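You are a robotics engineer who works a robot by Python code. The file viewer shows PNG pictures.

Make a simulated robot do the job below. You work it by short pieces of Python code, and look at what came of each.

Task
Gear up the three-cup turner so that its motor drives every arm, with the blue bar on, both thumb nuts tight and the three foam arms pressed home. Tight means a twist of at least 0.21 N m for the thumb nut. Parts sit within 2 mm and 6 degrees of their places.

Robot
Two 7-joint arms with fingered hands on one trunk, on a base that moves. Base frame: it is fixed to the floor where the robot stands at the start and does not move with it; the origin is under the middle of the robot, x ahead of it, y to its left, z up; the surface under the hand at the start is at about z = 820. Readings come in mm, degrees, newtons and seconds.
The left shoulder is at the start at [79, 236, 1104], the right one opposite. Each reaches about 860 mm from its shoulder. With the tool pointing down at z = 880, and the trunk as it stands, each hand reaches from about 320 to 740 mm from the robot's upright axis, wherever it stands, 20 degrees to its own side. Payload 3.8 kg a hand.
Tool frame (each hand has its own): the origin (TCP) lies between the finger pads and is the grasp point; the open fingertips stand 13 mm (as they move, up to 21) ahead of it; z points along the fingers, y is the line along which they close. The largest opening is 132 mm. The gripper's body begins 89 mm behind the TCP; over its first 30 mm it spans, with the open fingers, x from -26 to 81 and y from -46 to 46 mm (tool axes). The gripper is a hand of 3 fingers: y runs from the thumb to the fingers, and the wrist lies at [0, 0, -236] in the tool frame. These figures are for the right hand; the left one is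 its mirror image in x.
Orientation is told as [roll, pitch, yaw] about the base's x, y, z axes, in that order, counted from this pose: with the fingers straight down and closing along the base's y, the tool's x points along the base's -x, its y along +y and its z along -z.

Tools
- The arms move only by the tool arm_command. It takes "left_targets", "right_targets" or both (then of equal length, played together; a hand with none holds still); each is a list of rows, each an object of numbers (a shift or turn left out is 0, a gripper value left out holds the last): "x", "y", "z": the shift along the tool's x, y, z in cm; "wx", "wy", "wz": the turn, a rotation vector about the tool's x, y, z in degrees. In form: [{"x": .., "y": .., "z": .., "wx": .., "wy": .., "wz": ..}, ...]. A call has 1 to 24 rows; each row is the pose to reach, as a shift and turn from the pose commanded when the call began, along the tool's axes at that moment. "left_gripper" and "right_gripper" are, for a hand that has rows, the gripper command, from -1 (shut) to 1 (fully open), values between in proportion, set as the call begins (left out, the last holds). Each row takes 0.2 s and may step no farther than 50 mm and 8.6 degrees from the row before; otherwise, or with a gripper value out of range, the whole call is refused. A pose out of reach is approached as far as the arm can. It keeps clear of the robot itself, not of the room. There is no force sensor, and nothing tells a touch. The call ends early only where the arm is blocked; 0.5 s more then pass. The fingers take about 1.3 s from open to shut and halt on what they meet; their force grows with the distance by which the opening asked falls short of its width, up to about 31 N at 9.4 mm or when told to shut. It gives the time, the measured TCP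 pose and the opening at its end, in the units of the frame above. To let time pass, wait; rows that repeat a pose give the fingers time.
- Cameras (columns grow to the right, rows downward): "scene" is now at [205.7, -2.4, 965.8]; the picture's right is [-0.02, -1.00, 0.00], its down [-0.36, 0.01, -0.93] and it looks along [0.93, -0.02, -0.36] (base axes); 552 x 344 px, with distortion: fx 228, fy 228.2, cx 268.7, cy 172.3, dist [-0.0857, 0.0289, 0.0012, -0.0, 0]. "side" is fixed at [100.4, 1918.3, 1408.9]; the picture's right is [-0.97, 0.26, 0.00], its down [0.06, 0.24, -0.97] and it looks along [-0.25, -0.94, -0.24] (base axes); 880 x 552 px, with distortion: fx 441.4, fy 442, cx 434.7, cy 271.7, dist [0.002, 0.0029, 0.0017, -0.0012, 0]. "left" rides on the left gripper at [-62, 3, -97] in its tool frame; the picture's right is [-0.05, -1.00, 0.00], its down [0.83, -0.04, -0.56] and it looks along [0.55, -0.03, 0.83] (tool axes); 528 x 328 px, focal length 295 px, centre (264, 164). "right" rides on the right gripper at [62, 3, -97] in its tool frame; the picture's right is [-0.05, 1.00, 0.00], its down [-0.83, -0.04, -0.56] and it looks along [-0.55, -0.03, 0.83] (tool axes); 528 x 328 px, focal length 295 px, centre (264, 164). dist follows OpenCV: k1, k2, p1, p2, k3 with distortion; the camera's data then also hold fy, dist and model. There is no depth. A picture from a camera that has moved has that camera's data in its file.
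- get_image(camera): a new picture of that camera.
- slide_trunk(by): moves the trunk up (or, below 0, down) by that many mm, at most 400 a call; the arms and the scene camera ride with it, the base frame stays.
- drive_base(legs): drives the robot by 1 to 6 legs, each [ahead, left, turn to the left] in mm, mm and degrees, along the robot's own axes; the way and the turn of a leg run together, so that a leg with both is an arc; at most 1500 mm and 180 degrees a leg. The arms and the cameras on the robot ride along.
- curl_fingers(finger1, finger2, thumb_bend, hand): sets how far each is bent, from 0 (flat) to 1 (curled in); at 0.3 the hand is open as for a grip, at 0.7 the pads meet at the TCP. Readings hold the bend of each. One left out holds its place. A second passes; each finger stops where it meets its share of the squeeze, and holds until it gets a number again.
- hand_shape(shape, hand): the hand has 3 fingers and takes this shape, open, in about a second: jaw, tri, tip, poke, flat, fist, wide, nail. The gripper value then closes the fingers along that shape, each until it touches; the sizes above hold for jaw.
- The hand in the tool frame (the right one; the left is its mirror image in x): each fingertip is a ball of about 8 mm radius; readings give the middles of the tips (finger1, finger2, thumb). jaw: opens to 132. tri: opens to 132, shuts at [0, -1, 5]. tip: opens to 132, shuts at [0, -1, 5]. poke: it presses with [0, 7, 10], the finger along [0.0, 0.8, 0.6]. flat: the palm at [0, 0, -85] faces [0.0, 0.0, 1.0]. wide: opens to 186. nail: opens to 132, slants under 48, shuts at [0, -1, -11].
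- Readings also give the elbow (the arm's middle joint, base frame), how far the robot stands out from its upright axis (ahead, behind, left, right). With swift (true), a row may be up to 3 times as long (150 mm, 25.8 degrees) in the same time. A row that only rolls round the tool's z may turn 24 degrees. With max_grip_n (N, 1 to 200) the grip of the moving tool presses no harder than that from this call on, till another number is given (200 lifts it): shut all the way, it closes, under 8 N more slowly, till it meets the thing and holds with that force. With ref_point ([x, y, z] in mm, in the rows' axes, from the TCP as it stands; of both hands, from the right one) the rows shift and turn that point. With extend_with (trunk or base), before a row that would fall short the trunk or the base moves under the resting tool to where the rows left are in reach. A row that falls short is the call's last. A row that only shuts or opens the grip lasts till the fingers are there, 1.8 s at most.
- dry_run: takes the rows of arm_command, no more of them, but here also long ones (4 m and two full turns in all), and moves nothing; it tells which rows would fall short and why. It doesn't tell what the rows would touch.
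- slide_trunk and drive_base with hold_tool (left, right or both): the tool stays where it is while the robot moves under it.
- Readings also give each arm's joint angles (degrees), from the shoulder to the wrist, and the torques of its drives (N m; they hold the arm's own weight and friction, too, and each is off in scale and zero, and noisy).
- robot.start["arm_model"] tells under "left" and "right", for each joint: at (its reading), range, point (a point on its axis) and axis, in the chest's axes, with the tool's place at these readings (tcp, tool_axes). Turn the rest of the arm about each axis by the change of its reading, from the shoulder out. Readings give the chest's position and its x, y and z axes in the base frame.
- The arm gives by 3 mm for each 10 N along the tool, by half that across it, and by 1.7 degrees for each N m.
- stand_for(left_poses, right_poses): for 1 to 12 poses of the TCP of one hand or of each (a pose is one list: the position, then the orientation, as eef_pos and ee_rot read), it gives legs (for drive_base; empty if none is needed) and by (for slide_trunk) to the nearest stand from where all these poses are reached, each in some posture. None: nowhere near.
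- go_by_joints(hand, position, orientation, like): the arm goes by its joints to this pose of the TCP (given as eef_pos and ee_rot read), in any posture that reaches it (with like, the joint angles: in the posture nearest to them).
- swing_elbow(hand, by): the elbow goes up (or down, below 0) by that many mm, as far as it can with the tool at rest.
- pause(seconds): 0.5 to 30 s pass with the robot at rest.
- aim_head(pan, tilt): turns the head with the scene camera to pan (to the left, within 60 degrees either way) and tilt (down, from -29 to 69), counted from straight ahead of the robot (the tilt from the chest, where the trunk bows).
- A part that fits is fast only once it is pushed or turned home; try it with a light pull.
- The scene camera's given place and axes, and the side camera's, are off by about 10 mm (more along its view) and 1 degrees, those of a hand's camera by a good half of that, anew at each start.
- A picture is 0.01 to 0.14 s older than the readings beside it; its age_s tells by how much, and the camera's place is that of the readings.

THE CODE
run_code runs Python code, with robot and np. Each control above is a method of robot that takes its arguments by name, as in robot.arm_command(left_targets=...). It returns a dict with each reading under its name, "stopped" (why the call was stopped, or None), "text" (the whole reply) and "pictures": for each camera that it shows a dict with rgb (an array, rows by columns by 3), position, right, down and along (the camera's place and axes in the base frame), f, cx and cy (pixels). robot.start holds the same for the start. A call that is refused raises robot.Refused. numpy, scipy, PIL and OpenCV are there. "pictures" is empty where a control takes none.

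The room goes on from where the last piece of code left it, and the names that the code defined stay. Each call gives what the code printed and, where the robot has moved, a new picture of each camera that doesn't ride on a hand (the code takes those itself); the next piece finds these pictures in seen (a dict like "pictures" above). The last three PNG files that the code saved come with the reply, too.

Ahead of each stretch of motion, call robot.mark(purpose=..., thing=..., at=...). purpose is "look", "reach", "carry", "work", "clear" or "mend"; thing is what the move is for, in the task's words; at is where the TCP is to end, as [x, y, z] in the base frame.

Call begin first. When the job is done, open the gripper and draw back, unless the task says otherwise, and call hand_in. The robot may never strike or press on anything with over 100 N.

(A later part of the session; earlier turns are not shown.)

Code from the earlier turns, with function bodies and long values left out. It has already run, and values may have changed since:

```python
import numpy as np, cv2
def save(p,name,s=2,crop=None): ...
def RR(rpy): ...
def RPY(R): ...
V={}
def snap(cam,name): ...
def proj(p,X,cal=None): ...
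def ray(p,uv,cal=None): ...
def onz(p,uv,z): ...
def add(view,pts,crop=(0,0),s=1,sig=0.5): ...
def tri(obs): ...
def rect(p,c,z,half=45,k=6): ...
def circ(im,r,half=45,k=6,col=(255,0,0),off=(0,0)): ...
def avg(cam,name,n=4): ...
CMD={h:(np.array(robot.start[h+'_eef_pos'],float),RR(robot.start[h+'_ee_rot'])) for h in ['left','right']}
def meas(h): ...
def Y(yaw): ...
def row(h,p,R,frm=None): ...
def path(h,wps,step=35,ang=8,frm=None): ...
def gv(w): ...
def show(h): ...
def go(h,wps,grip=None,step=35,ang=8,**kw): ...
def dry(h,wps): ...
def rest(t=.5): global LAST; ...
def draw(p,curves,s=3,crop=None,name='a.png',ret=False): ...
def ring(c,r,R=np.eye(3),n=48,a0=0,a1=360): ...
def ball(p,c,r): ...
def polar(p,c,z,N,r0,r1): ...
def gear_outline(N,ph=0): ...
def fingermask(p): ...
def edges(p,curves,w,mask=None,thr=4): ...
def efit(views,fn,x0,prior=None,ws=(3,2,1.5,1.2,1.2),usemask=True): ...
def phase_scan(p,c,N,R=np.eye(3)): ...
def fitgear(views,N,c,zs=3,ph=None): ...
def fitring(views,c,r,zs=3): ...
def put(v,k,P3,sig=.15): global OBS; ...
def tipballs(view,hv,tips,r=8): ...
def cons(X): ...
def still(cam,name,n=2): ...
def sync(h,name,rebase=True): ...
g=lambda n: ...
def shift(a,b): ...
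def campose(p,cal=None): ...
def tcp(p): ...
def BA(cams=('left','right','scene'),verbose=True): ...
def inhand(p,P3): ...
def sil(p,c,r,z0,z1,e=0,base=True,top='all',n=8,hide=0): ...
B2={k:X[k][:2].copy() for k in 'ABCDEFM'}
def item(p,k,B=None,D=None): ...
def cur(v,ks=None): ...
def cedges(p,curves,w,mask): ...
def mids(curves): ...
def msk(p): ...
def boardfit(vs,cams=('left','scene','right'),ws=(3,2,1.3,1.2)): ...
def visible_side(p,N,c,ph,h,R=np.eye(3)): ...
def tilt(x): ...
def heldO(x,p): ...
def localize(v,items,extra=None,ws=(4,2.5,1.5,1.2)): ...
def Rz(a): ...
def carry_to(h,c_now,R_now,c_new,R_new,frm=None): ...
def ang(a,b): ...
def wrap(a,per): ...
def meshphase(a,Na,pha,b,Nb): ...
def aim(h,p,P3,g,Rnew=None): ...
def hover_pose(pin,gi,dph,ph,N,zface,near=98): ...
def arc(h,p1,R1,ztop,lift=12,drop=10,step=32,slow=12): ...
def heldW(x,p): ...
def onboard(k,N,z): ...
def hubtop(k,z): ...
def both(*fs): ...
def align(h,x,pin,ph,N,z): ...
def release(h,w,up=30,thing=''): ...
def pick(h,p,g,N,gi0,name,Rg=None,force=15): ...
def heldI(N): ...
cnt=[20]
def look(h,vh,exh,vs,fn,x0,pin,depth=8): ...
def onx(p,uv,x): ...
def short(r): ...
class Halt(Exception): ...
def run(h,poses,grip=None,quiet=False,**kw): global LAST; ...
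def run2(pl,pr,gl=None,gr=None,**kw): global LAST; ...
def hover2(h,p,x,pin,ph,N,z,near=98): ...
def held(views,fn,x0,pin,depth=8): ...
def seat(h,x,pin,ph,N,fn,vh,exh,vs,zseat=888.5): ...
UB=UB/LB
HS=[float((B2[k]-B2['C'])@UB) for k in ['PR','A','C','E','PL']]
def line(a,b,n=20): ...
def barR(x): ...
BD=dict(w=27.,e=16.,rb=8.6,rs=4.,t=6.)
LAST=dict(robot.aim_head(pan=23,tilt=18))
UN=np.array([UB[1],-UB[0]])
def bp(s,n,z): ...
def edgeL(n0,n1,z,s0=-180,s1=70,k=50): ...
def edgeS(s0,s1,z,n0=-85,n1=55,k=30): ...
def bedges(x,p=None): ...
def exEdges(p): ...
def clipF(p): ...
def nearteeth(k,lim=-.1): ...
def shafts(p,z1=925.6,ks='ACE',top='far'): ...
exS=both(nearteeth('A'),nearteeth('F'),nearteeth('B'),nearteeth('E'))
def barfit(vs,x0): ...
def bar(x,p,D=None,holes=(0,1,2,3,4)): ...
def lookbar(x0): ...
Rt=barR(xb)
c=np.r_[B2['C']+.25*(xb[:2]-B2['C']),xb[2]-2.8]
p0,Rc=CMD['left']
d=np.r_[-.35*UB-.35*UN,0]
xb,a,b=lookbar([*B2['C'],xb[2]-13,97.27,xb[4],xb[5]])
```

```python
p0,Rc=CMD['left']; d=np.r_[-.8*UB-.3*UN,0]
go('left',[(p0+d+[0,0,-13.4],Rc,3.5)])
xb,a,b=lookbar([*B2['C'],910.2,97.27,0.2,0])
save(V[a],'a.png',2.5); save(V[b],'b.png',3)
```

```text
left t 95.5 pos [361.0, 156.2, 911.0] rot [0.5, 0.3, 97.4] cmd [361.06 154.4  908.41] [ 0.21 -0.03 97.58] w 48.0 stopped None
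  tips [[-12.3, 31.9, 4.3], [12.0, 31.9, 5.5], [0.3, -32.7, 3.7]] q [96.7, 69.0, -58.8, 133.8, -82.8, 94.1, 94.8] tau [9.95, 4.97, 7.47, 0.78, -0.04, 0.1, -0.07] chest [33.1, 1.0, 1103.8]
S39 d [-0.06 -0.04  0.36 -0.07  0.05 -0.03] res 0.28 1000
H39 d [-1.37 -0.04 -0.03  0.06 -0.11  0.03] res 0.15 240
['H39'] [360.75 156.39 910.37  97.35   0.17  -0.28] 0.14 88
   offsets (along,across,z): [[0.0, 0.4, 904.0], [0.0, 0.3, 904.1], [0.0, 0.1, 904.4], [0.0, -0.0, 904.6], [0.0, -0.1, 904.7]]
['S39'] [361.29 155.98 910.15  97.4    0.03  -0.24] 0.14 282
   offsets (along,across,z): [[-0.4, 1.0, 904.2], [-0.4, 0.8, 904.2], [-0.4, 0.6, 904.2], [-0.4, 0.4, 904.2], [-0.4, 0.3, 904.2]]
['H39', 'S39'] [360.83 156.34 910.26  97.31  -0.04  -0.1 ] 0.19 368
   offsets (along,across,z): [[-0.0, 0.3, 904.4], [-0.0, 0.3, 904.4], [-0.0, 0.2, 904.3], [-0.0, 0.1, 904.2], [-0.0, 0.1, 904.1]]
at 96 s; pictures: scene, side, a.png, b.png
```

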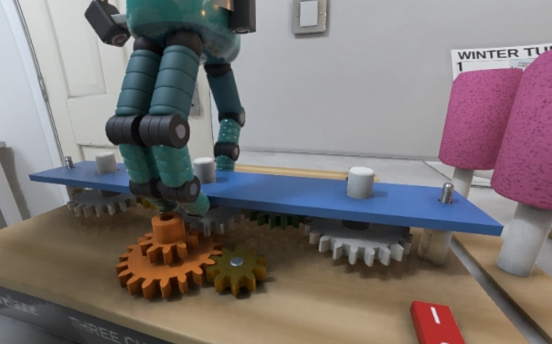

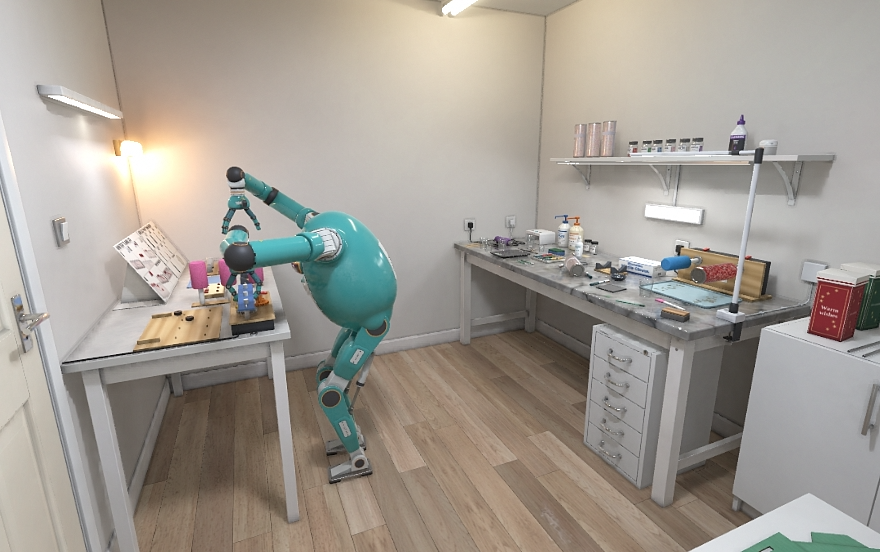

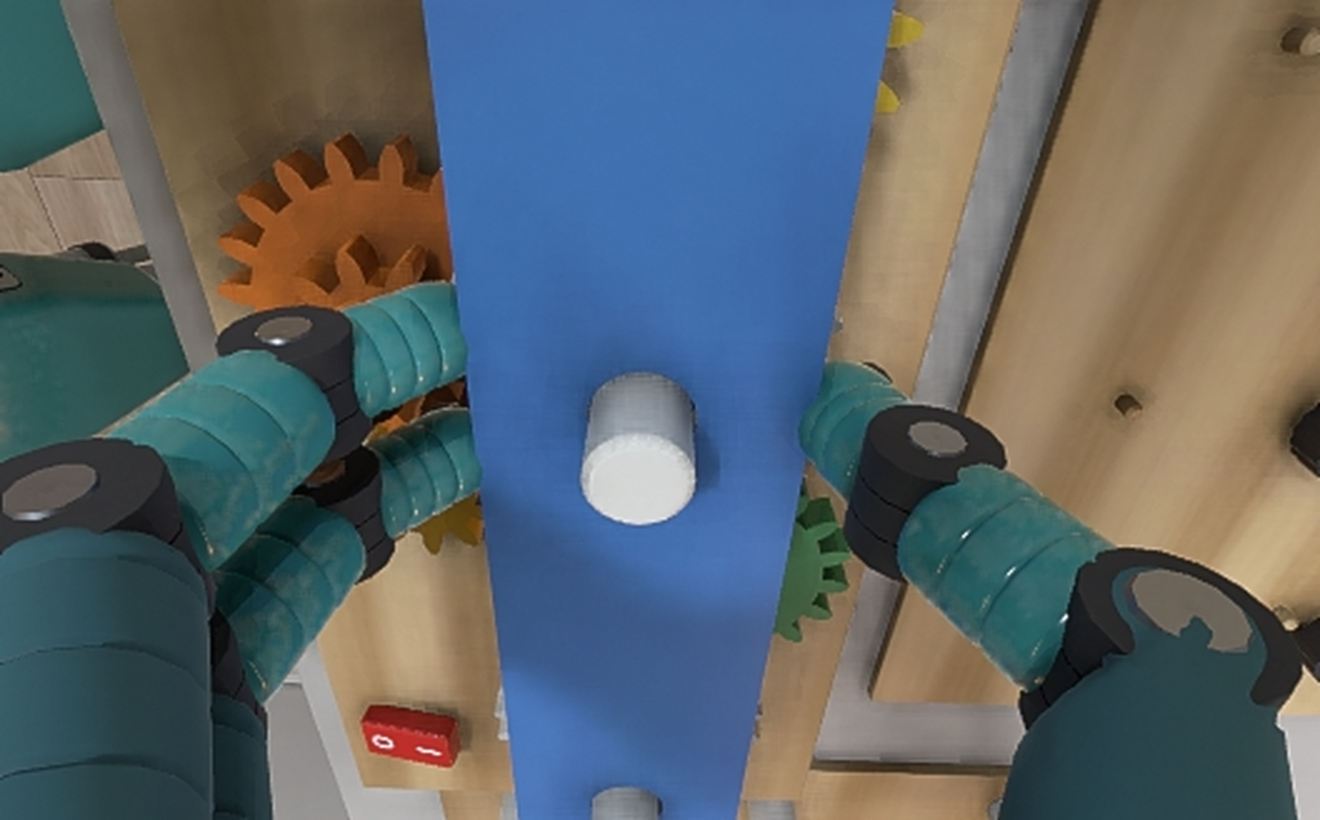

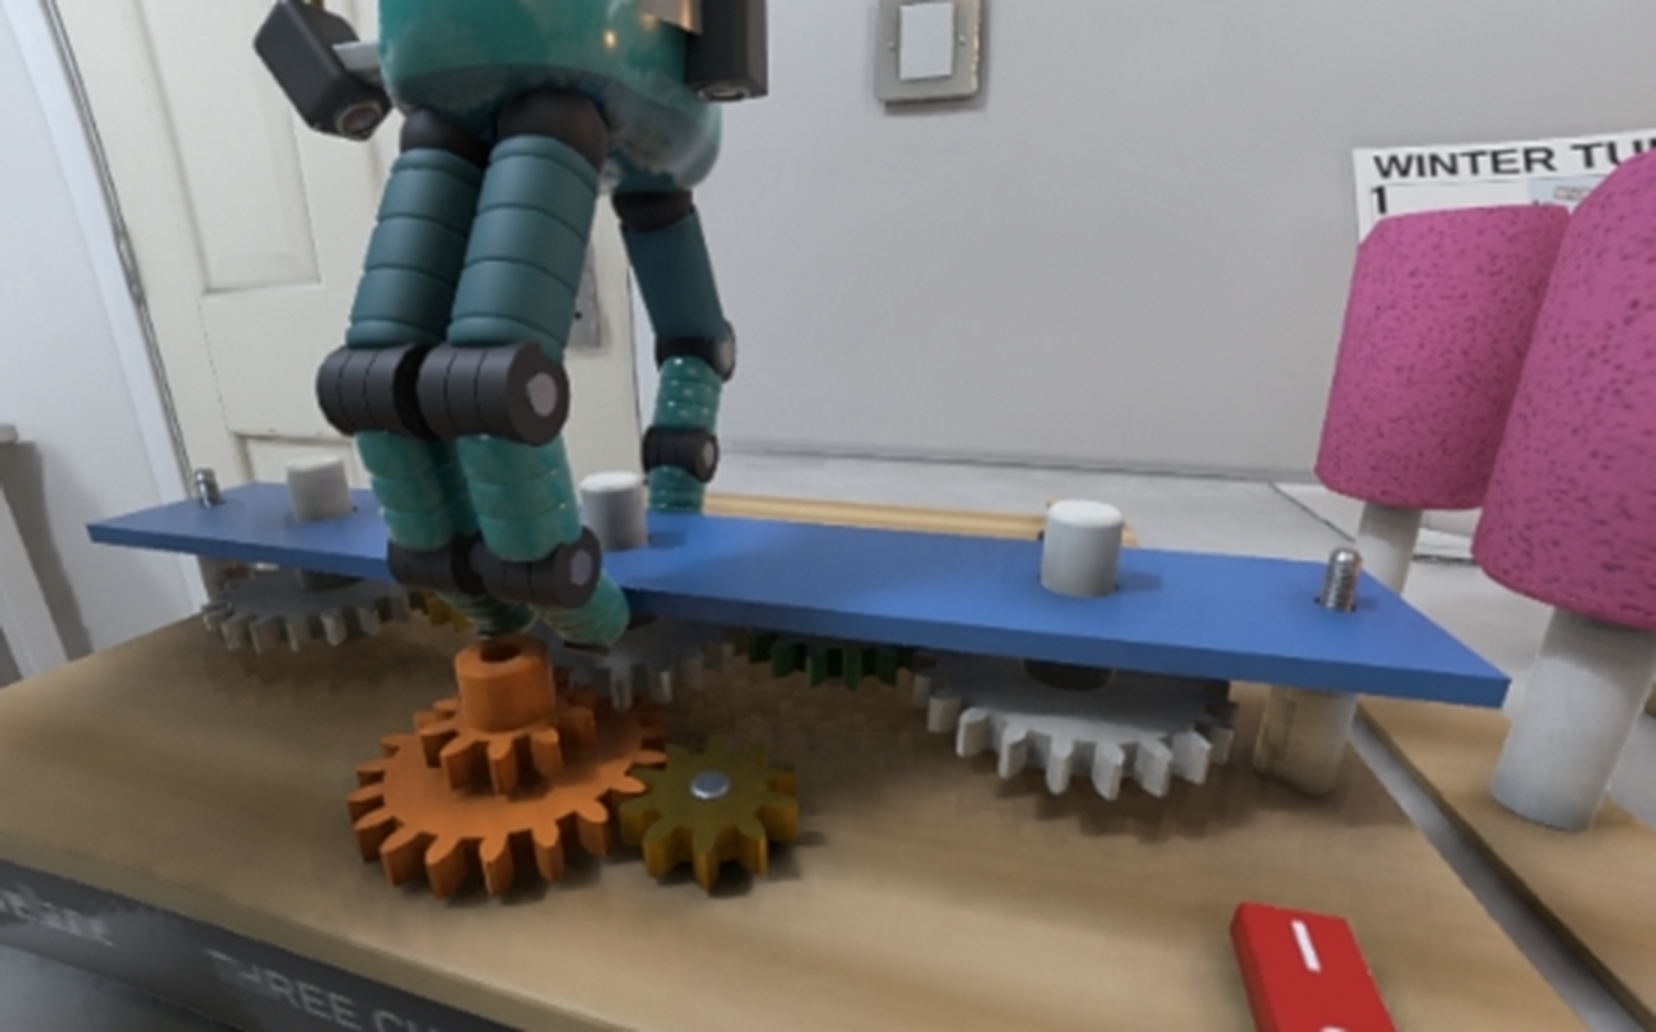

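```python
def ontool(p,uv,xt):
    t,R=tcp(p); c,d=ray(p,uv); c=R.T@(c-t); d=R.T@d; return c+d*(xt-c[0])/d[0]
for v,s,pts in [('L41',2.5,[(284,329),(48,488),(936,437)]),('L17',2.5,[(427,327),(198,466),(811,427)]),('L33',2.5,[(323,328),(83,482),(901,435)]),('L37',2.5,[(352,327),(119,476),(876,430)])]:
    print(v,[ontool(V[v],np.array(uv)/s,xt) for uv,xt in zip(pts,(-22,-23,-10.5))])
# the same joint from the scene camera, by triangulation
print(inhand(V['L41'],tri([('L41',np.array((284,329))/2.5),('L41',np.array((284.01,329))/2.5)])) if 0 else '')
t,R=tcp(V['L41'])
for uv in [(551,420),(509,212),(697,366)]:
    for xt in (10.5,22):
        c,d=ray(V['S41'],np.array(uv)/3); c=R.T@(c-t); d=R.T@d; print(uv,c+d*(xt-c[0])/d[0])
save(V['L16'],'a.png',10,(170,220,280,310)); save(V['L4'],'b.png',10,(340,105,450,195)); save(V['S17'],'c.png',14,(360,135,470,180))
```

```text
L41 [array([-22.  ,  43.8 , -15.35]), array([-23.  ,  50.08, -47.04]), array([-10.5 , -38.59, -16.96])]
L17 [array([-22.  ,  27.1 , -13.42]), array([-23.  ,  39.45, -43.45]), array([-10.5 , -22.31, -15.64])]
L33 [array([-22.  ,  39.37, -14.71]), array([-23.  ,  47.77, -46.12]), array([-10.5 , -34.  , -16.78])]
L37 [array([-22.  ,  36.05, -14.17]), array([-23.  ,  45.31, -45.17]), array([-10.5 , -30.93, -15.82])]

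(551, 420) [10.5  33.2  -9.11]
(551, 420) [ 22.    48.7  -11.78]
(509, 212) [ 10.5   39.41 -47.09]
(509, 212) [ 22.    54.07 -44.62]
(697, 366) [ 10.5  -36.64 -14.31]
(697, 366) [ 22.   -11.69 -16.27]
at 96 s; pictures: a.png, b.png, c.png
```

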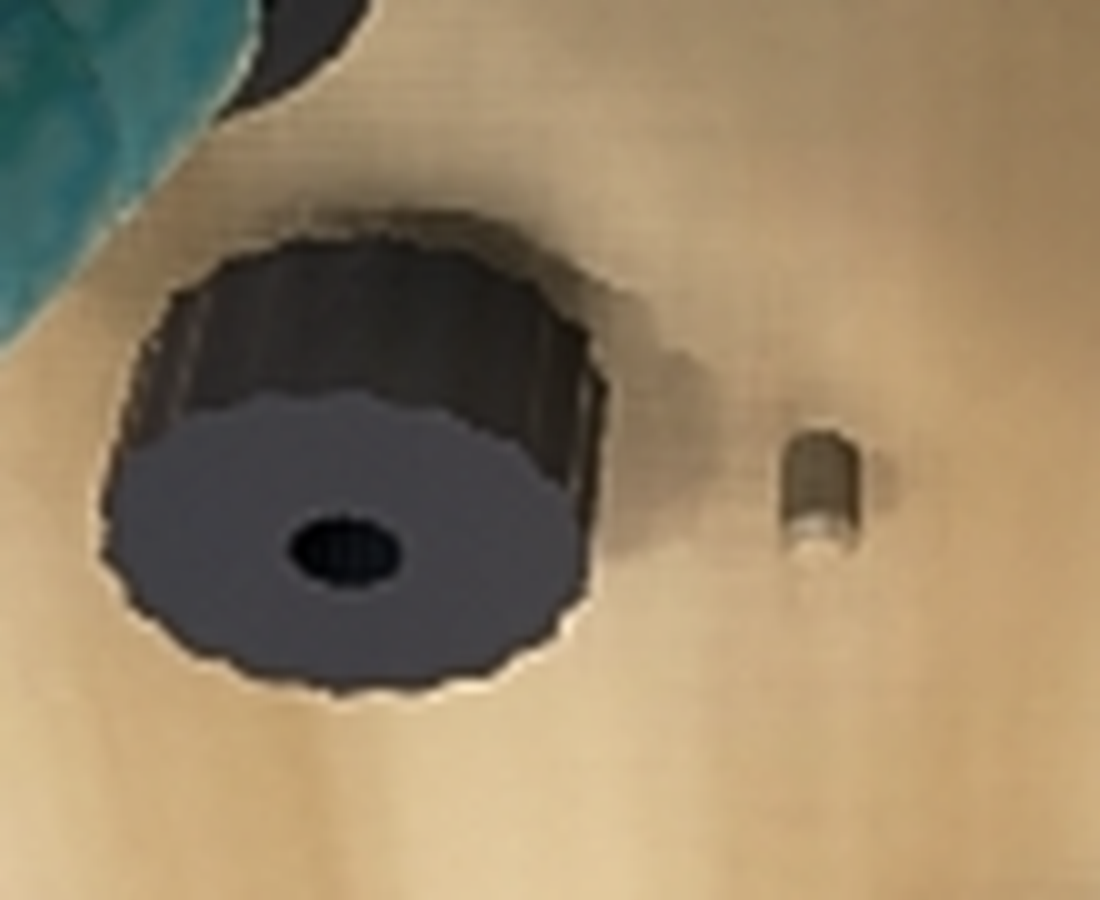

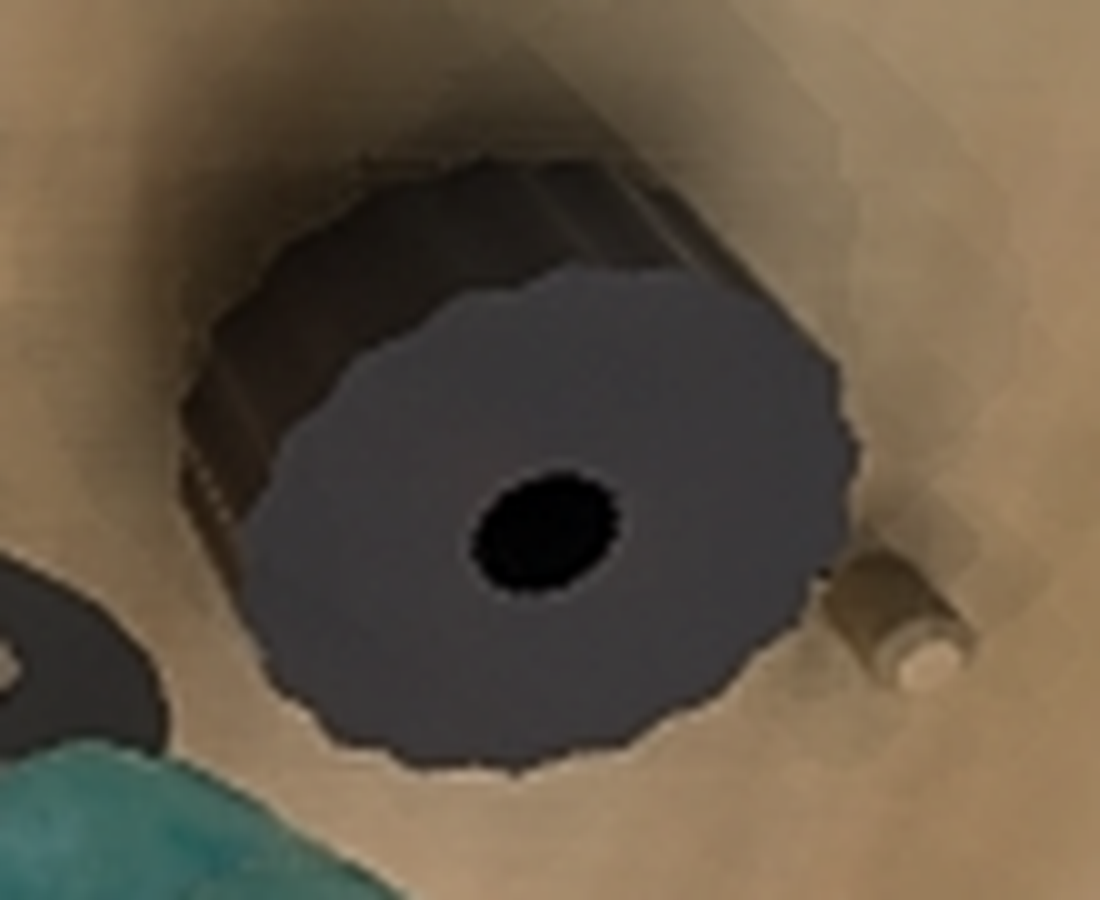

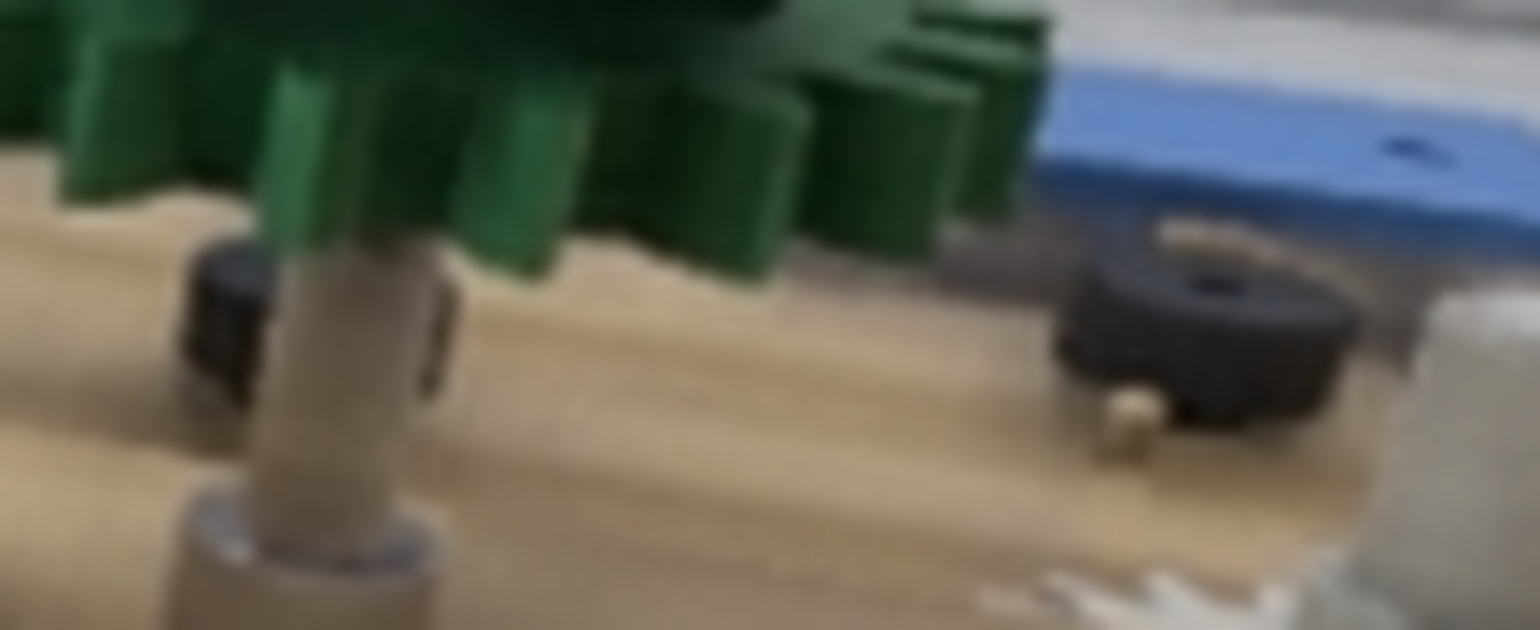

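```python
XB=xb.copy()
release('left',62,36,'blue bar')
avg('scene','S42',2); V['S42']['d']=V['S41']['d'].copy(); localize('S42',['M'],both(nearteeth('A',.3),nearteeth('F')))
print(efit([V['S42']],bar,XB,np.array([3,3,3,2,2,2]),ws=(3,2,1.5,1.2)))
still('left','L42')
Rg=Y(186); pg=np.array([568.9,134.5,841.5])-1.6*Rg[:,1]
r=dry('left',[(pg+[0,0,110],Y(150)),(pg,Rg),(pg+[0,0,110],Rg),((341,311,960),Y(186)),((341,311,930),Y(186)),((341,311,930),Y(60)),((341,311,930),Y(-60)),((341,311,930),Y(-140))])
robot.mark(purpose='reach',thing='thumb nut',at=pg.tolist())
run('left',arc('left',pg+[0,0,30],Rg,952,lift=0,drop=0,step=38),grip=gv(42))
p=sync('left','L43',False)
save(V['L42'],'a.png',2.5); save(p,'b.png',3)
```

```text
S42 d [ 0.05 -0.2   0.28 -0.11  0.02  0.09] res 0.24 554
(array([361.36, 156.21, 909.94,  97.54,  -0.06,   0.11]), np.float64(0.1614198237856672), 329)
left hand would fall short: row 8 (row 8: joint 7 at its end (1 is at the shoulder); short by 0.0 mm and 12.0 degrees; another posture of the arm reaches the last pose; with extend_with the robot looks for a place from which the rows are in reach)
left fingertips at the last pose, as now bent (base frame): [[357.0, 274.0, 926.0], [376.0, 289.0, 926.0], [315.0, 343.0, 927.0]]
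left t 101.2 pos [567.9, 136.9, 872.6] rot [0.1, -0.4, -173.8] cmd [568.73 136.09 871.5 ] [  -0.    0. -174.] w 42.0 stopped None
  tips [[-12.1, 28.9, 5.0], [12.0, 29.5, 4.5], [0.0, -30.0, 3.6]] q [103.4, 51.5, -69.7, 84.3, -90.1, 91.0, 151.7] tau [15.96, 5.53, 8.75, 0.72, -0.13, 0.14, -0.13] chest [34.1, -0.1, 1099.1]
L43 tcp [567.08 136.73 871.75] [   0.07   -0.32 -173.92] err [-1.65  0.64  0.25] [-0.11  0.31  0.08]
at 101 s; pictures: scene, side, a.png, b.png
```

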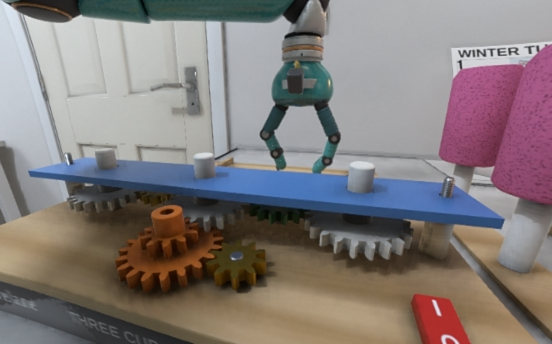

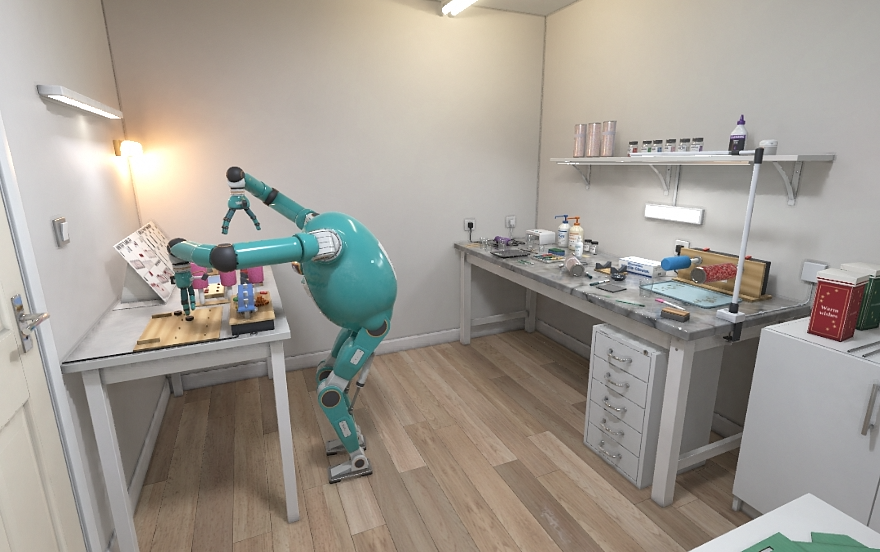

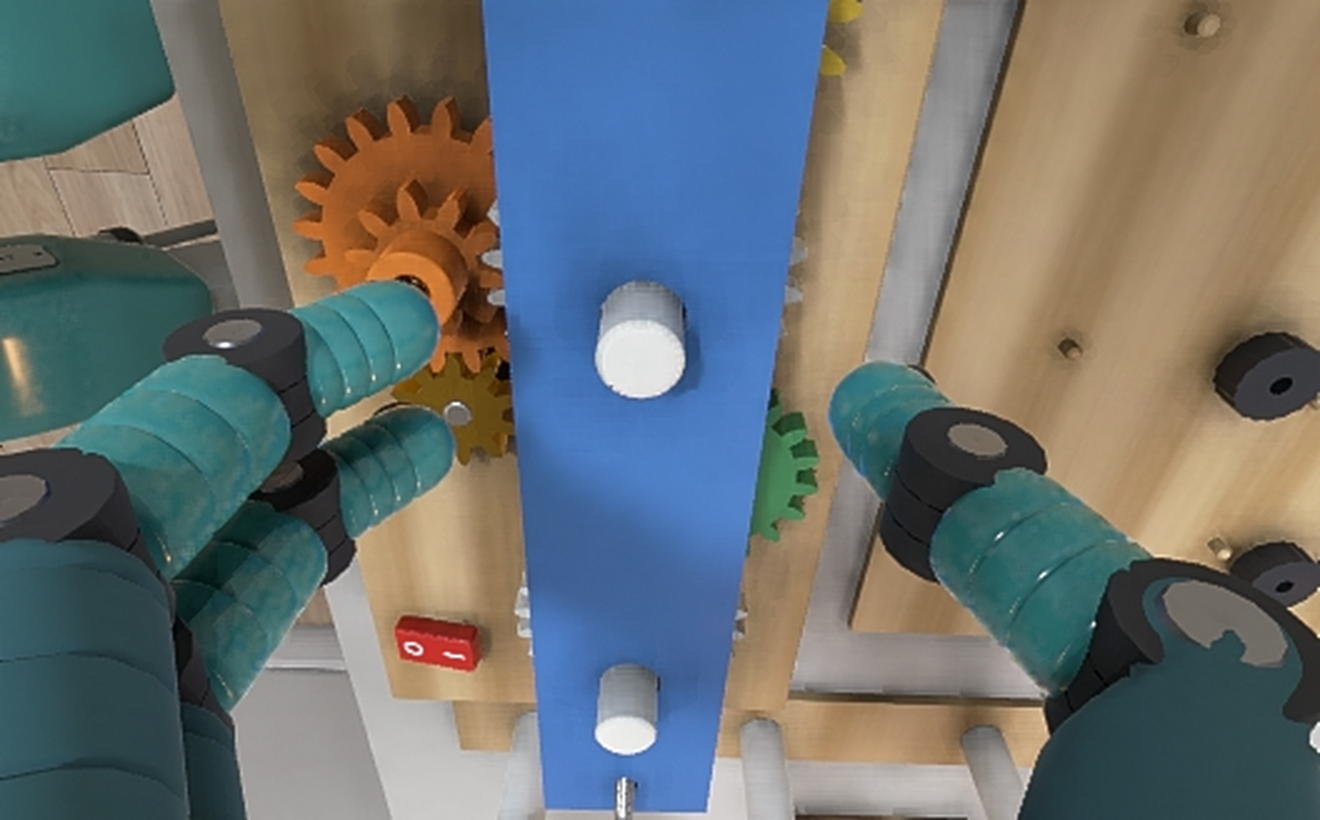

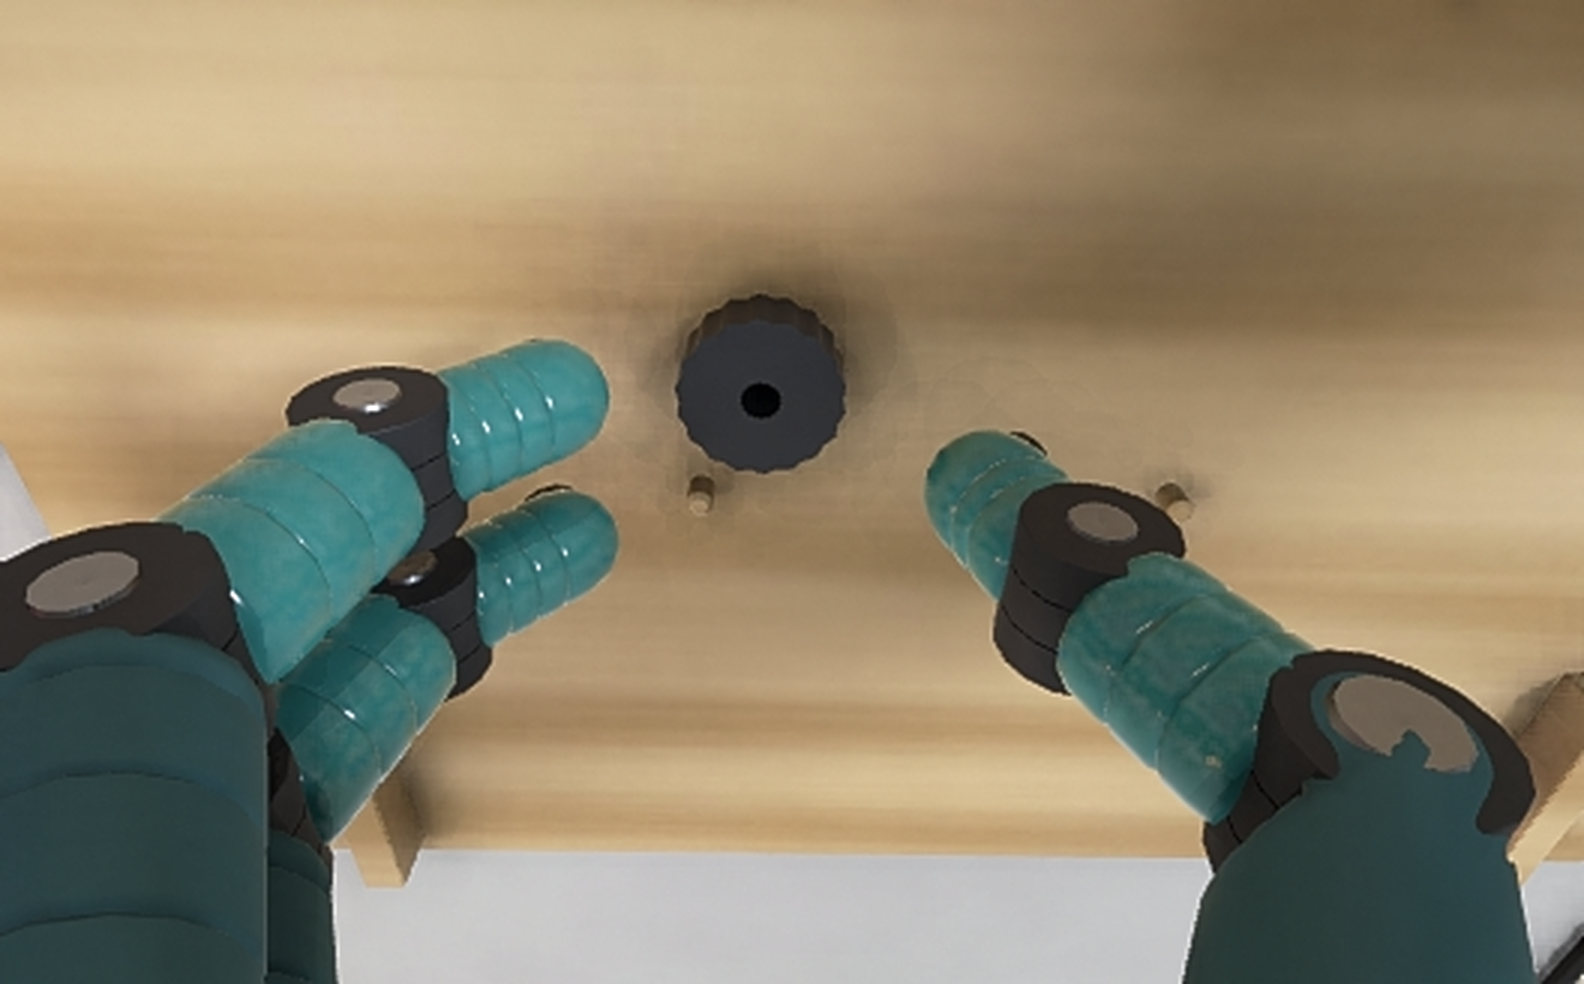

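```python
ND=dict(r=13.7,h=11.,rh=3.15)
def nut(x,p,h=None,r=None):
    "x: top centre, unused, tilts"
    h=ND['h'] if h is None else h; r=ND['r'] if r is None else r
    R=tilt(x); c=np.array(x[:3]); d=R.T@(campose(p)[1]-c); a=np.degrees(np.arctan2(d[1],d[0])); th=np.degrees(np.arccos(r/np.hypot(d[0],d[1])))
    out=[ring(c,r,R),ring(c,ND['rh'],R,24),ring(c-R[:,2]*h,r,R,24,a-th,a+th)]
    for s in(-1,1):
        u=R@np.array([np.cos(np.radians(a+s*th)),np.sin(np.radians(a+s*th)),0])*r; out.append(line(c+u,c+u-R[:,2]*h,8))
    return out
for vs in [['L43'],['L4'],['L16'],['L43','L4','L16','L15']]:
    for v in vs[:1]:
        c=onz(V[v],{'L43':(760/3,400/3),'L4':(394.6,158.3),'L16':(204.7,275.1)}[v],841.5)
    if len(vs)>1: break
    x,e,n=efit([V[v]],lambda x,p:nut(x,p,x[6]),[*c,0,0,0,11],np.array([3,3,3,1,.1,.1,3]),ws=(4,3,2,1.5,1.2)); print(v,x,e,n)
    if v=='L43': xn=x.copy()
draw(V['L43'],nut(xn,V['L43'],xn[6]),10,(200,80,310,180),'a.png')
```

```text
L43 [568.5  134.92 840.21   0.     0.01   0.01  10.59] 0.24675967888372022 117
L4 [569.23 135.   840.84  -0.     0.01   0.01  10.93] 0.20654568135141835 116
L16 [569.38 135.69 839.36  -0.     0.51   0.01  10.64] 0.2362702836873409 118
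at 101 s; pictures: a.png
```

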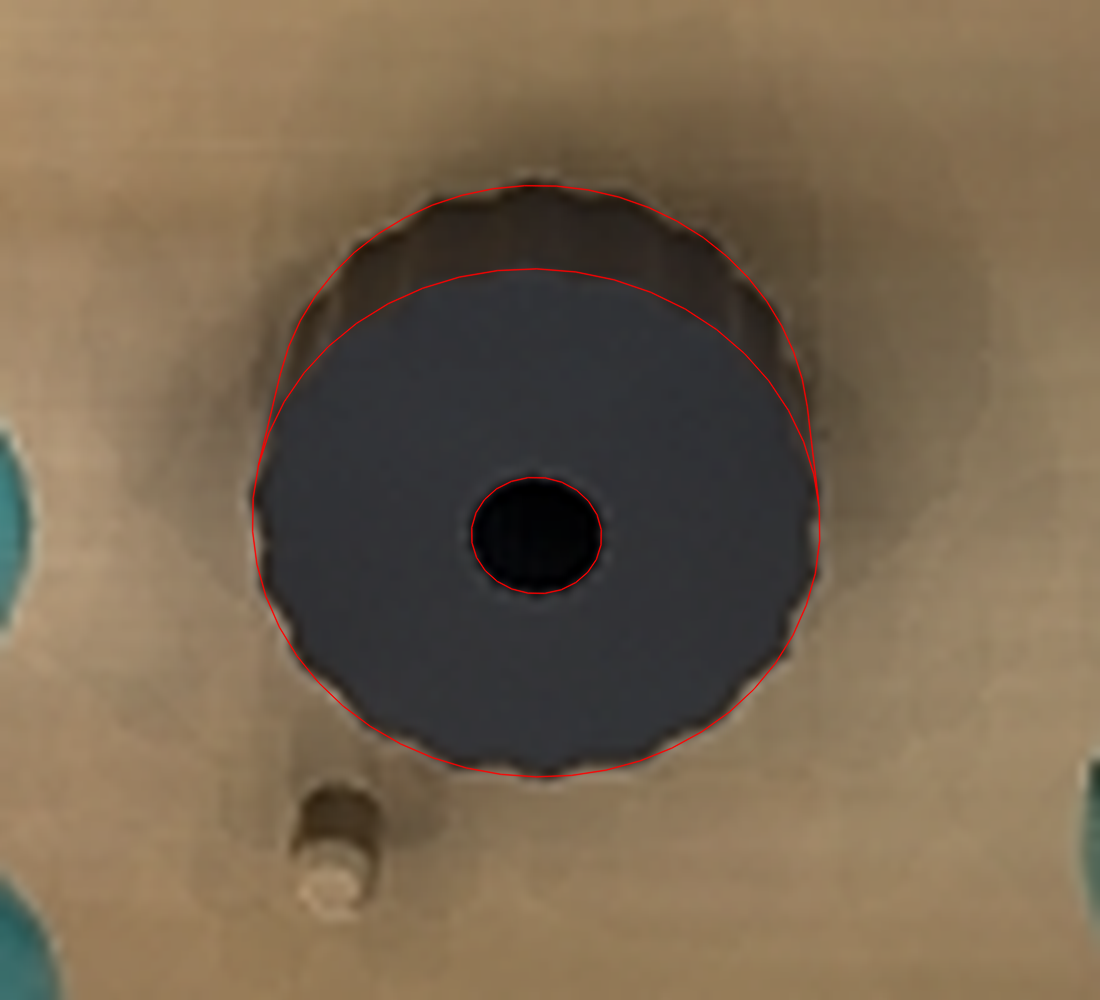

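```python
ND.update(r=13.62,h=10.8)
pg,Rg=aim('left',V['L43'],xn[:3]+[0,0,.5],[0,1.4,0.2],Y(186))
go('left',[(pg+[0,0,8],Rg,20),(pg,Rg,8)],quiet=True)
run('left',[(pg,Rg)],grip=-1,max_grip_n=14)
p=still('left','L44'); t,R=tcp(p)
PN=np.array([3,3,3,1,3,3])
xn,e,n=efit([p],nut,[*(t+R@np.array([0,1.4,.2])),0,0,0],PN,ws=(5,4,3,2,1.5,1.2)); print(xn,e,n,inhand(p,xn[:3]))
draw(p,nut(xn,p),6,(170,90,340,230),'c.png')
assert 16<LAST['left_width']<27 and np.linalg.norm(inhand(p,xn[:3])-[0,1.4,.2])<3
gi=inhand(p,xn[:3]); Rp=Rz(24)@CMD['left'][1]; ph_=np.r_[B2['PL'],922.2+5+15]-Rp@gi; print(ph_)
robot.mark(purpose='carry',thing='thumb nut',at=(ph_-[0,0,7]).tolist())
run('left',arc('left',ph_,Rp,965,drop=8))
still('left','L45'); avg('scene','S45',3)
save(V['L45'],'a.png',2.5); save(V['S45'],'b.png',8,(0,90,180,230))
```

```text
left t 103.7 pos [570.4, 136.8, 842.2] rot [0.0, 0.1, -173.9] cmd [570.   135.67 840.66] [  -0.08    0.32 -174.08] w 20.3 stopped None
  tips [[-12.5, 18.7, 5.0], [11.6, 17.3, 4.8], [-0.9, -17.7, 3.2]] q [100.9, 50.6, -70.9, 84.1, -92.6, 88.1, 151.7] tau [15.1, 4.96, 8.55, 1.43, -0.15, 0.07, -0.1] chest [34.1, -0.0, 1099.0]
[569.86 132.49 840.57   0.     1.35  -1.08] 0.226403843912592 73 [0.27 2.87 1.14]
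[339.24 313.44 943.34]
left t 107.3 pos [340.2, 315.2, 943.3] rot [0.0, -0.1, -150.6] cmd [339.24 313.44 943.34] [  -0.08    0.32 -150.08] w 19.4 stopped None
  tips [[-12.5, 17.9, 4.2], [11.6, 17.3, 4.8], [-0.4, -17.1, 4.6]] q [164.0, 107.1, -134.8, 136.5, -75.9, 81.6, 172.6] tau [4.4, -6.66, 7.11, -0.37, -0.1, 0.13, -0.02] chest [33.4, -0.7, 1102.4]
at 107 s; pictures: scene, side, c.png, a.png, b.png
```

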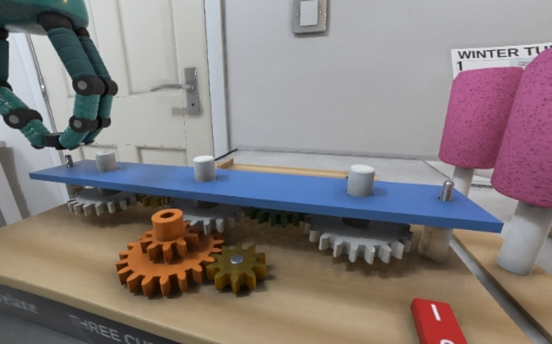

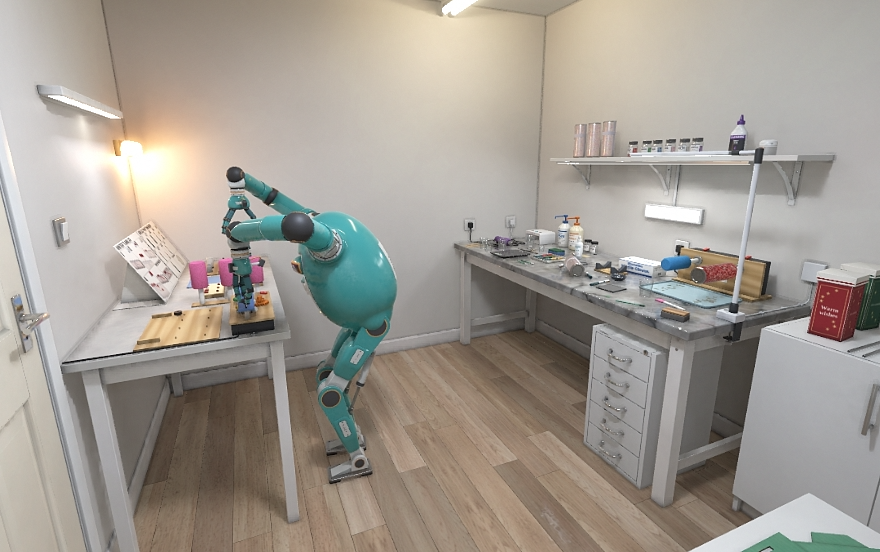

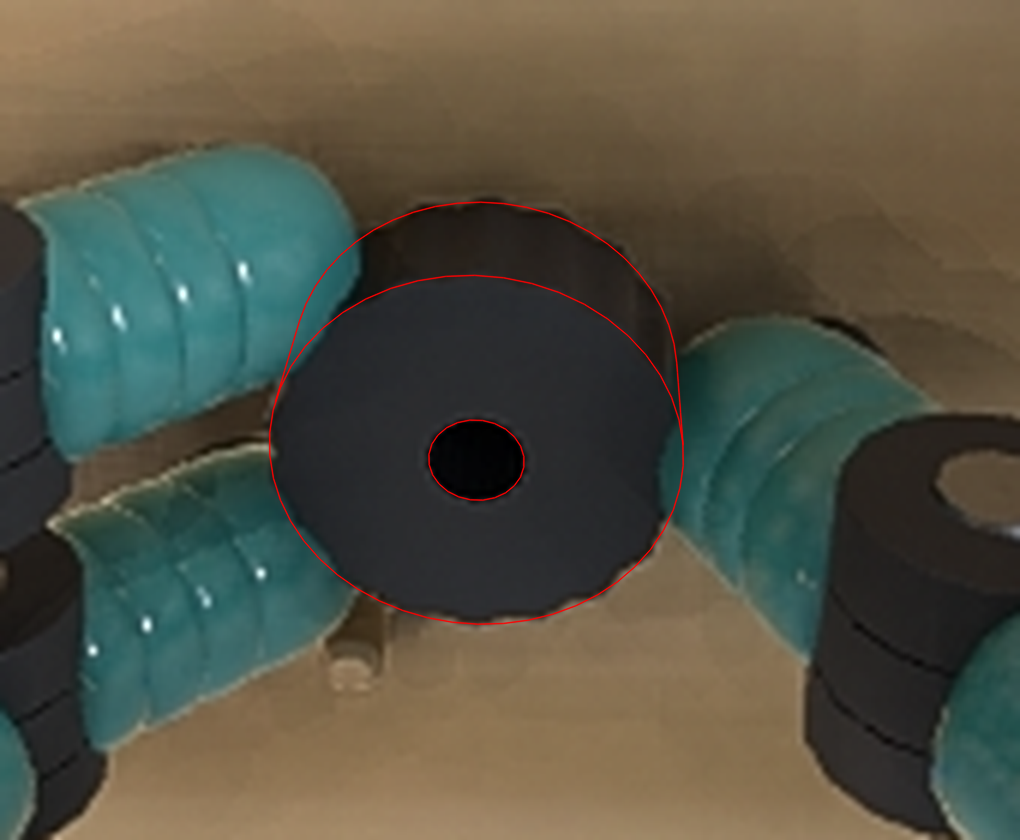

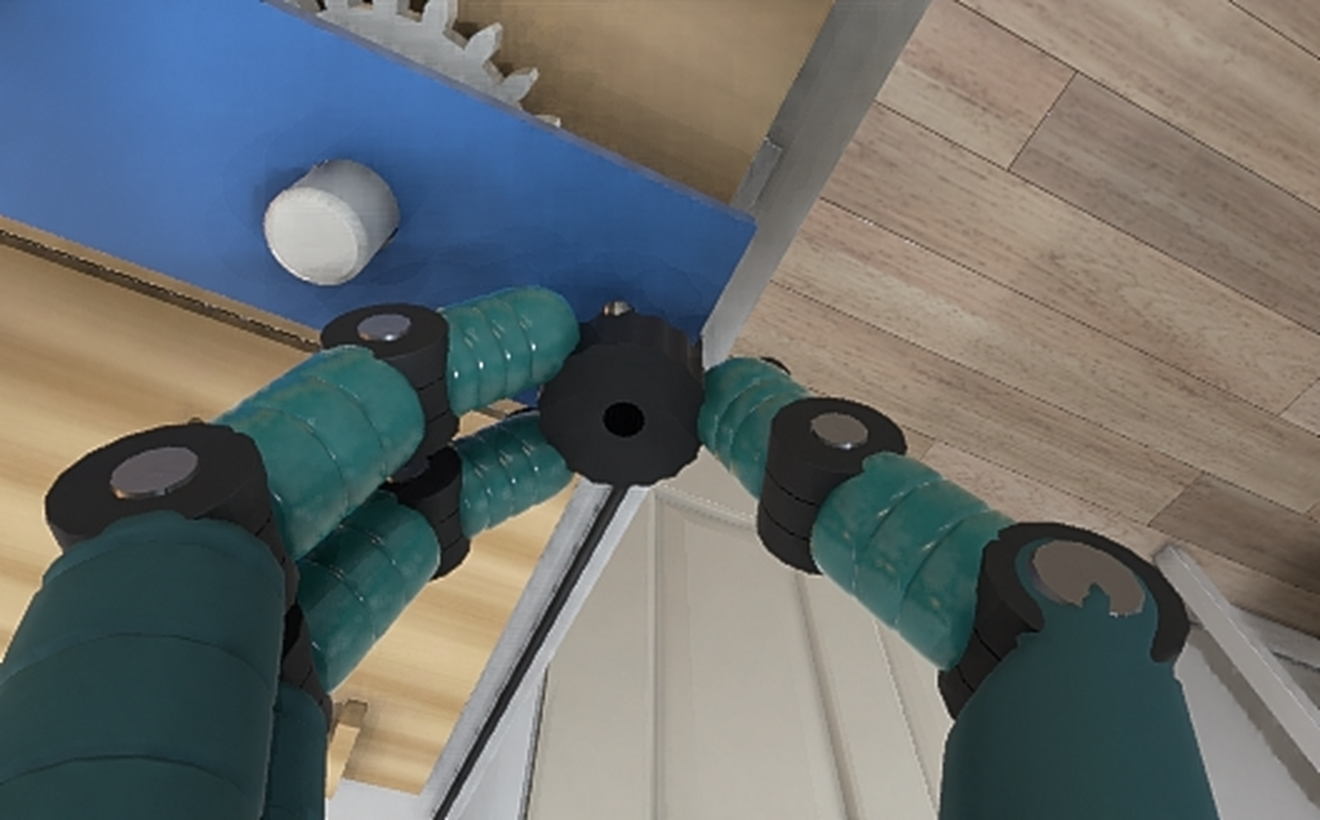

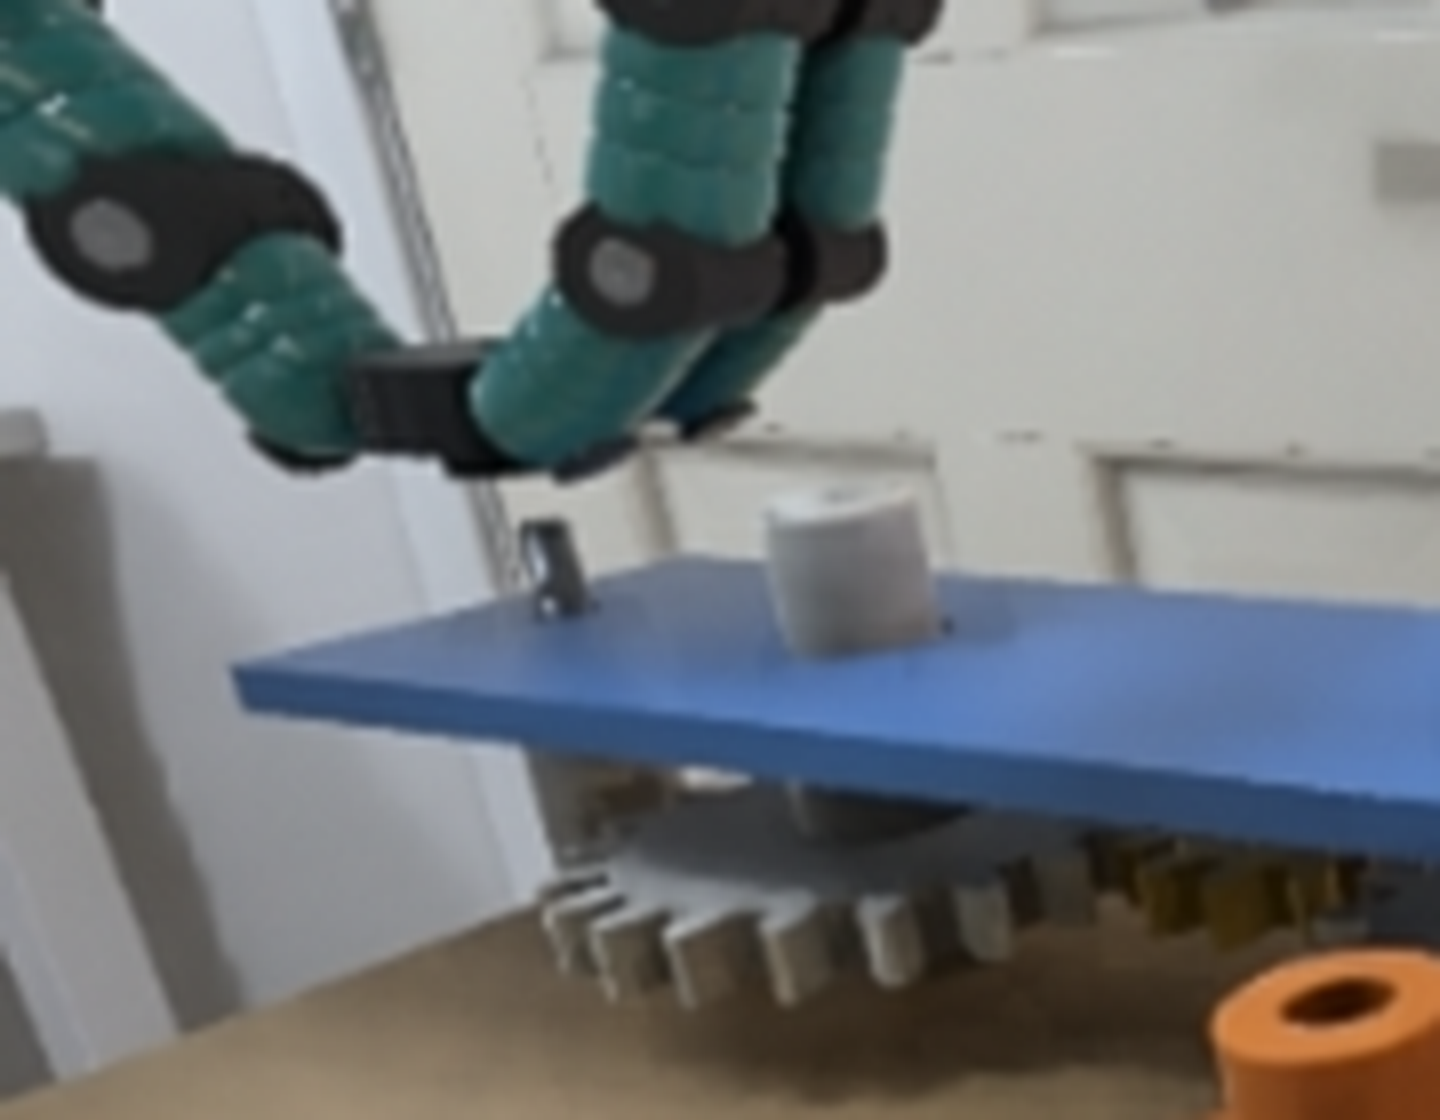

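```python
localize('L42',['M'],both(exEdges,clipF))
XB,e,n=efit([V['L42'],V['S42']],lambda x,p:bar(x,p,holes=()),XB,np.array([1,1,.3,1,.1,.1]),ws=(3,2,1.5,1.2)); print(XB,e,n)
def stud(k,z0=910.2): return lambda p:sil(p,B2[k],2.9,z0,922.3,1.3,base=False,n=6)
def shaft(k,z0=910.2): return lambda p:sil(p,B2[k],7.95,z0,927.3,1.5,base=False,n=8)
barS=lambda p:bar(XB,p,holes=())
exS2=both(nearteeth('A',.3),nearteeth('F'),nearteeth('E',.5),barS,stud('PL'),shaft('E'),shaft('A'),shaft('C'))
exPL=both(barS,shaft('E'),nearteeth('E',.75))
V['S45']['d']=V['S41']['d'].copy(); localize('S45',['M'],exS2); localize('L45',[],exPL)
def nutS(x,p):
    R=tilt(x); c=np.array(x[:3]); o=nut(x,p)
    if p['cam']=='scene':
        d=R.T@(campose(p)[1]-c); a=np.degrees(np.arctan2(d[1],d[0])); o=o[:1]+o[2:]
        o.append(ring(c-R[:,2]*15,ND.get('rb',7),R,12,a-88,a+88))
    return o
def nutfit(vs,x0,k):
    for v in [vs[:1],vs]:
        x,e,n=efit([V[q] for q in v],nutS,x0,PN,ws=(4,3,2,1.5,1.2,1.2)); b=x[:3]-tilt(x)[:,2]*15
        print(v,x,round(e,2),n,'bottom offset',b[:2]-B2[k],'z',round(b[2],1))
    return x
t,R=tcp(V['L45']); xn=nutfit(['L45','S45'],[*(t+R@gi),0,0,0],'PL'); print(inhand(V['L45'],xn[:3]))
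draw(V['L45'],nutS(xn,V['L45'])+exPL(V['L45'])+stud('PL')(V['L45'])+[ring(np.r_[B2['PL'],910.2],3.58)],5,(60,0,340,220),'a.png'); draw(V['S45'],nutS(xn,V['S45'])+exS2(V['S45']),12,(20,110,140,210),'b.png')
```

```text
L42 d [-0.76 -0.02 -0.13  0.16 -0.08 -0.01] res 0.21 400
[360.76 156.77 910.13  97.39  -0.12   0.21] 0.18240675706389822 312
S45 d [ 0.15 -0.45  0.26 -0.08  0.06  0.12] res 0.22 1030
L45 d [ 0.48  0.53 -0.48  0.13 -0.01 -0.07] res 0.29 123
['L45'] [341.52 313.33 943.04  -0.     2.24  -0.53] 0.32 65 bottom offset [0.75 2.83] z 928.0
['L45', 'S45'] [341.53 313.35 943.02  -0.     1.56  -0.52] 0.32 81 bottom offset [0.76 2.66] z 928.0
[0.43 2.84 0.62]
at 107 s; pictures: a.png, b.png
```

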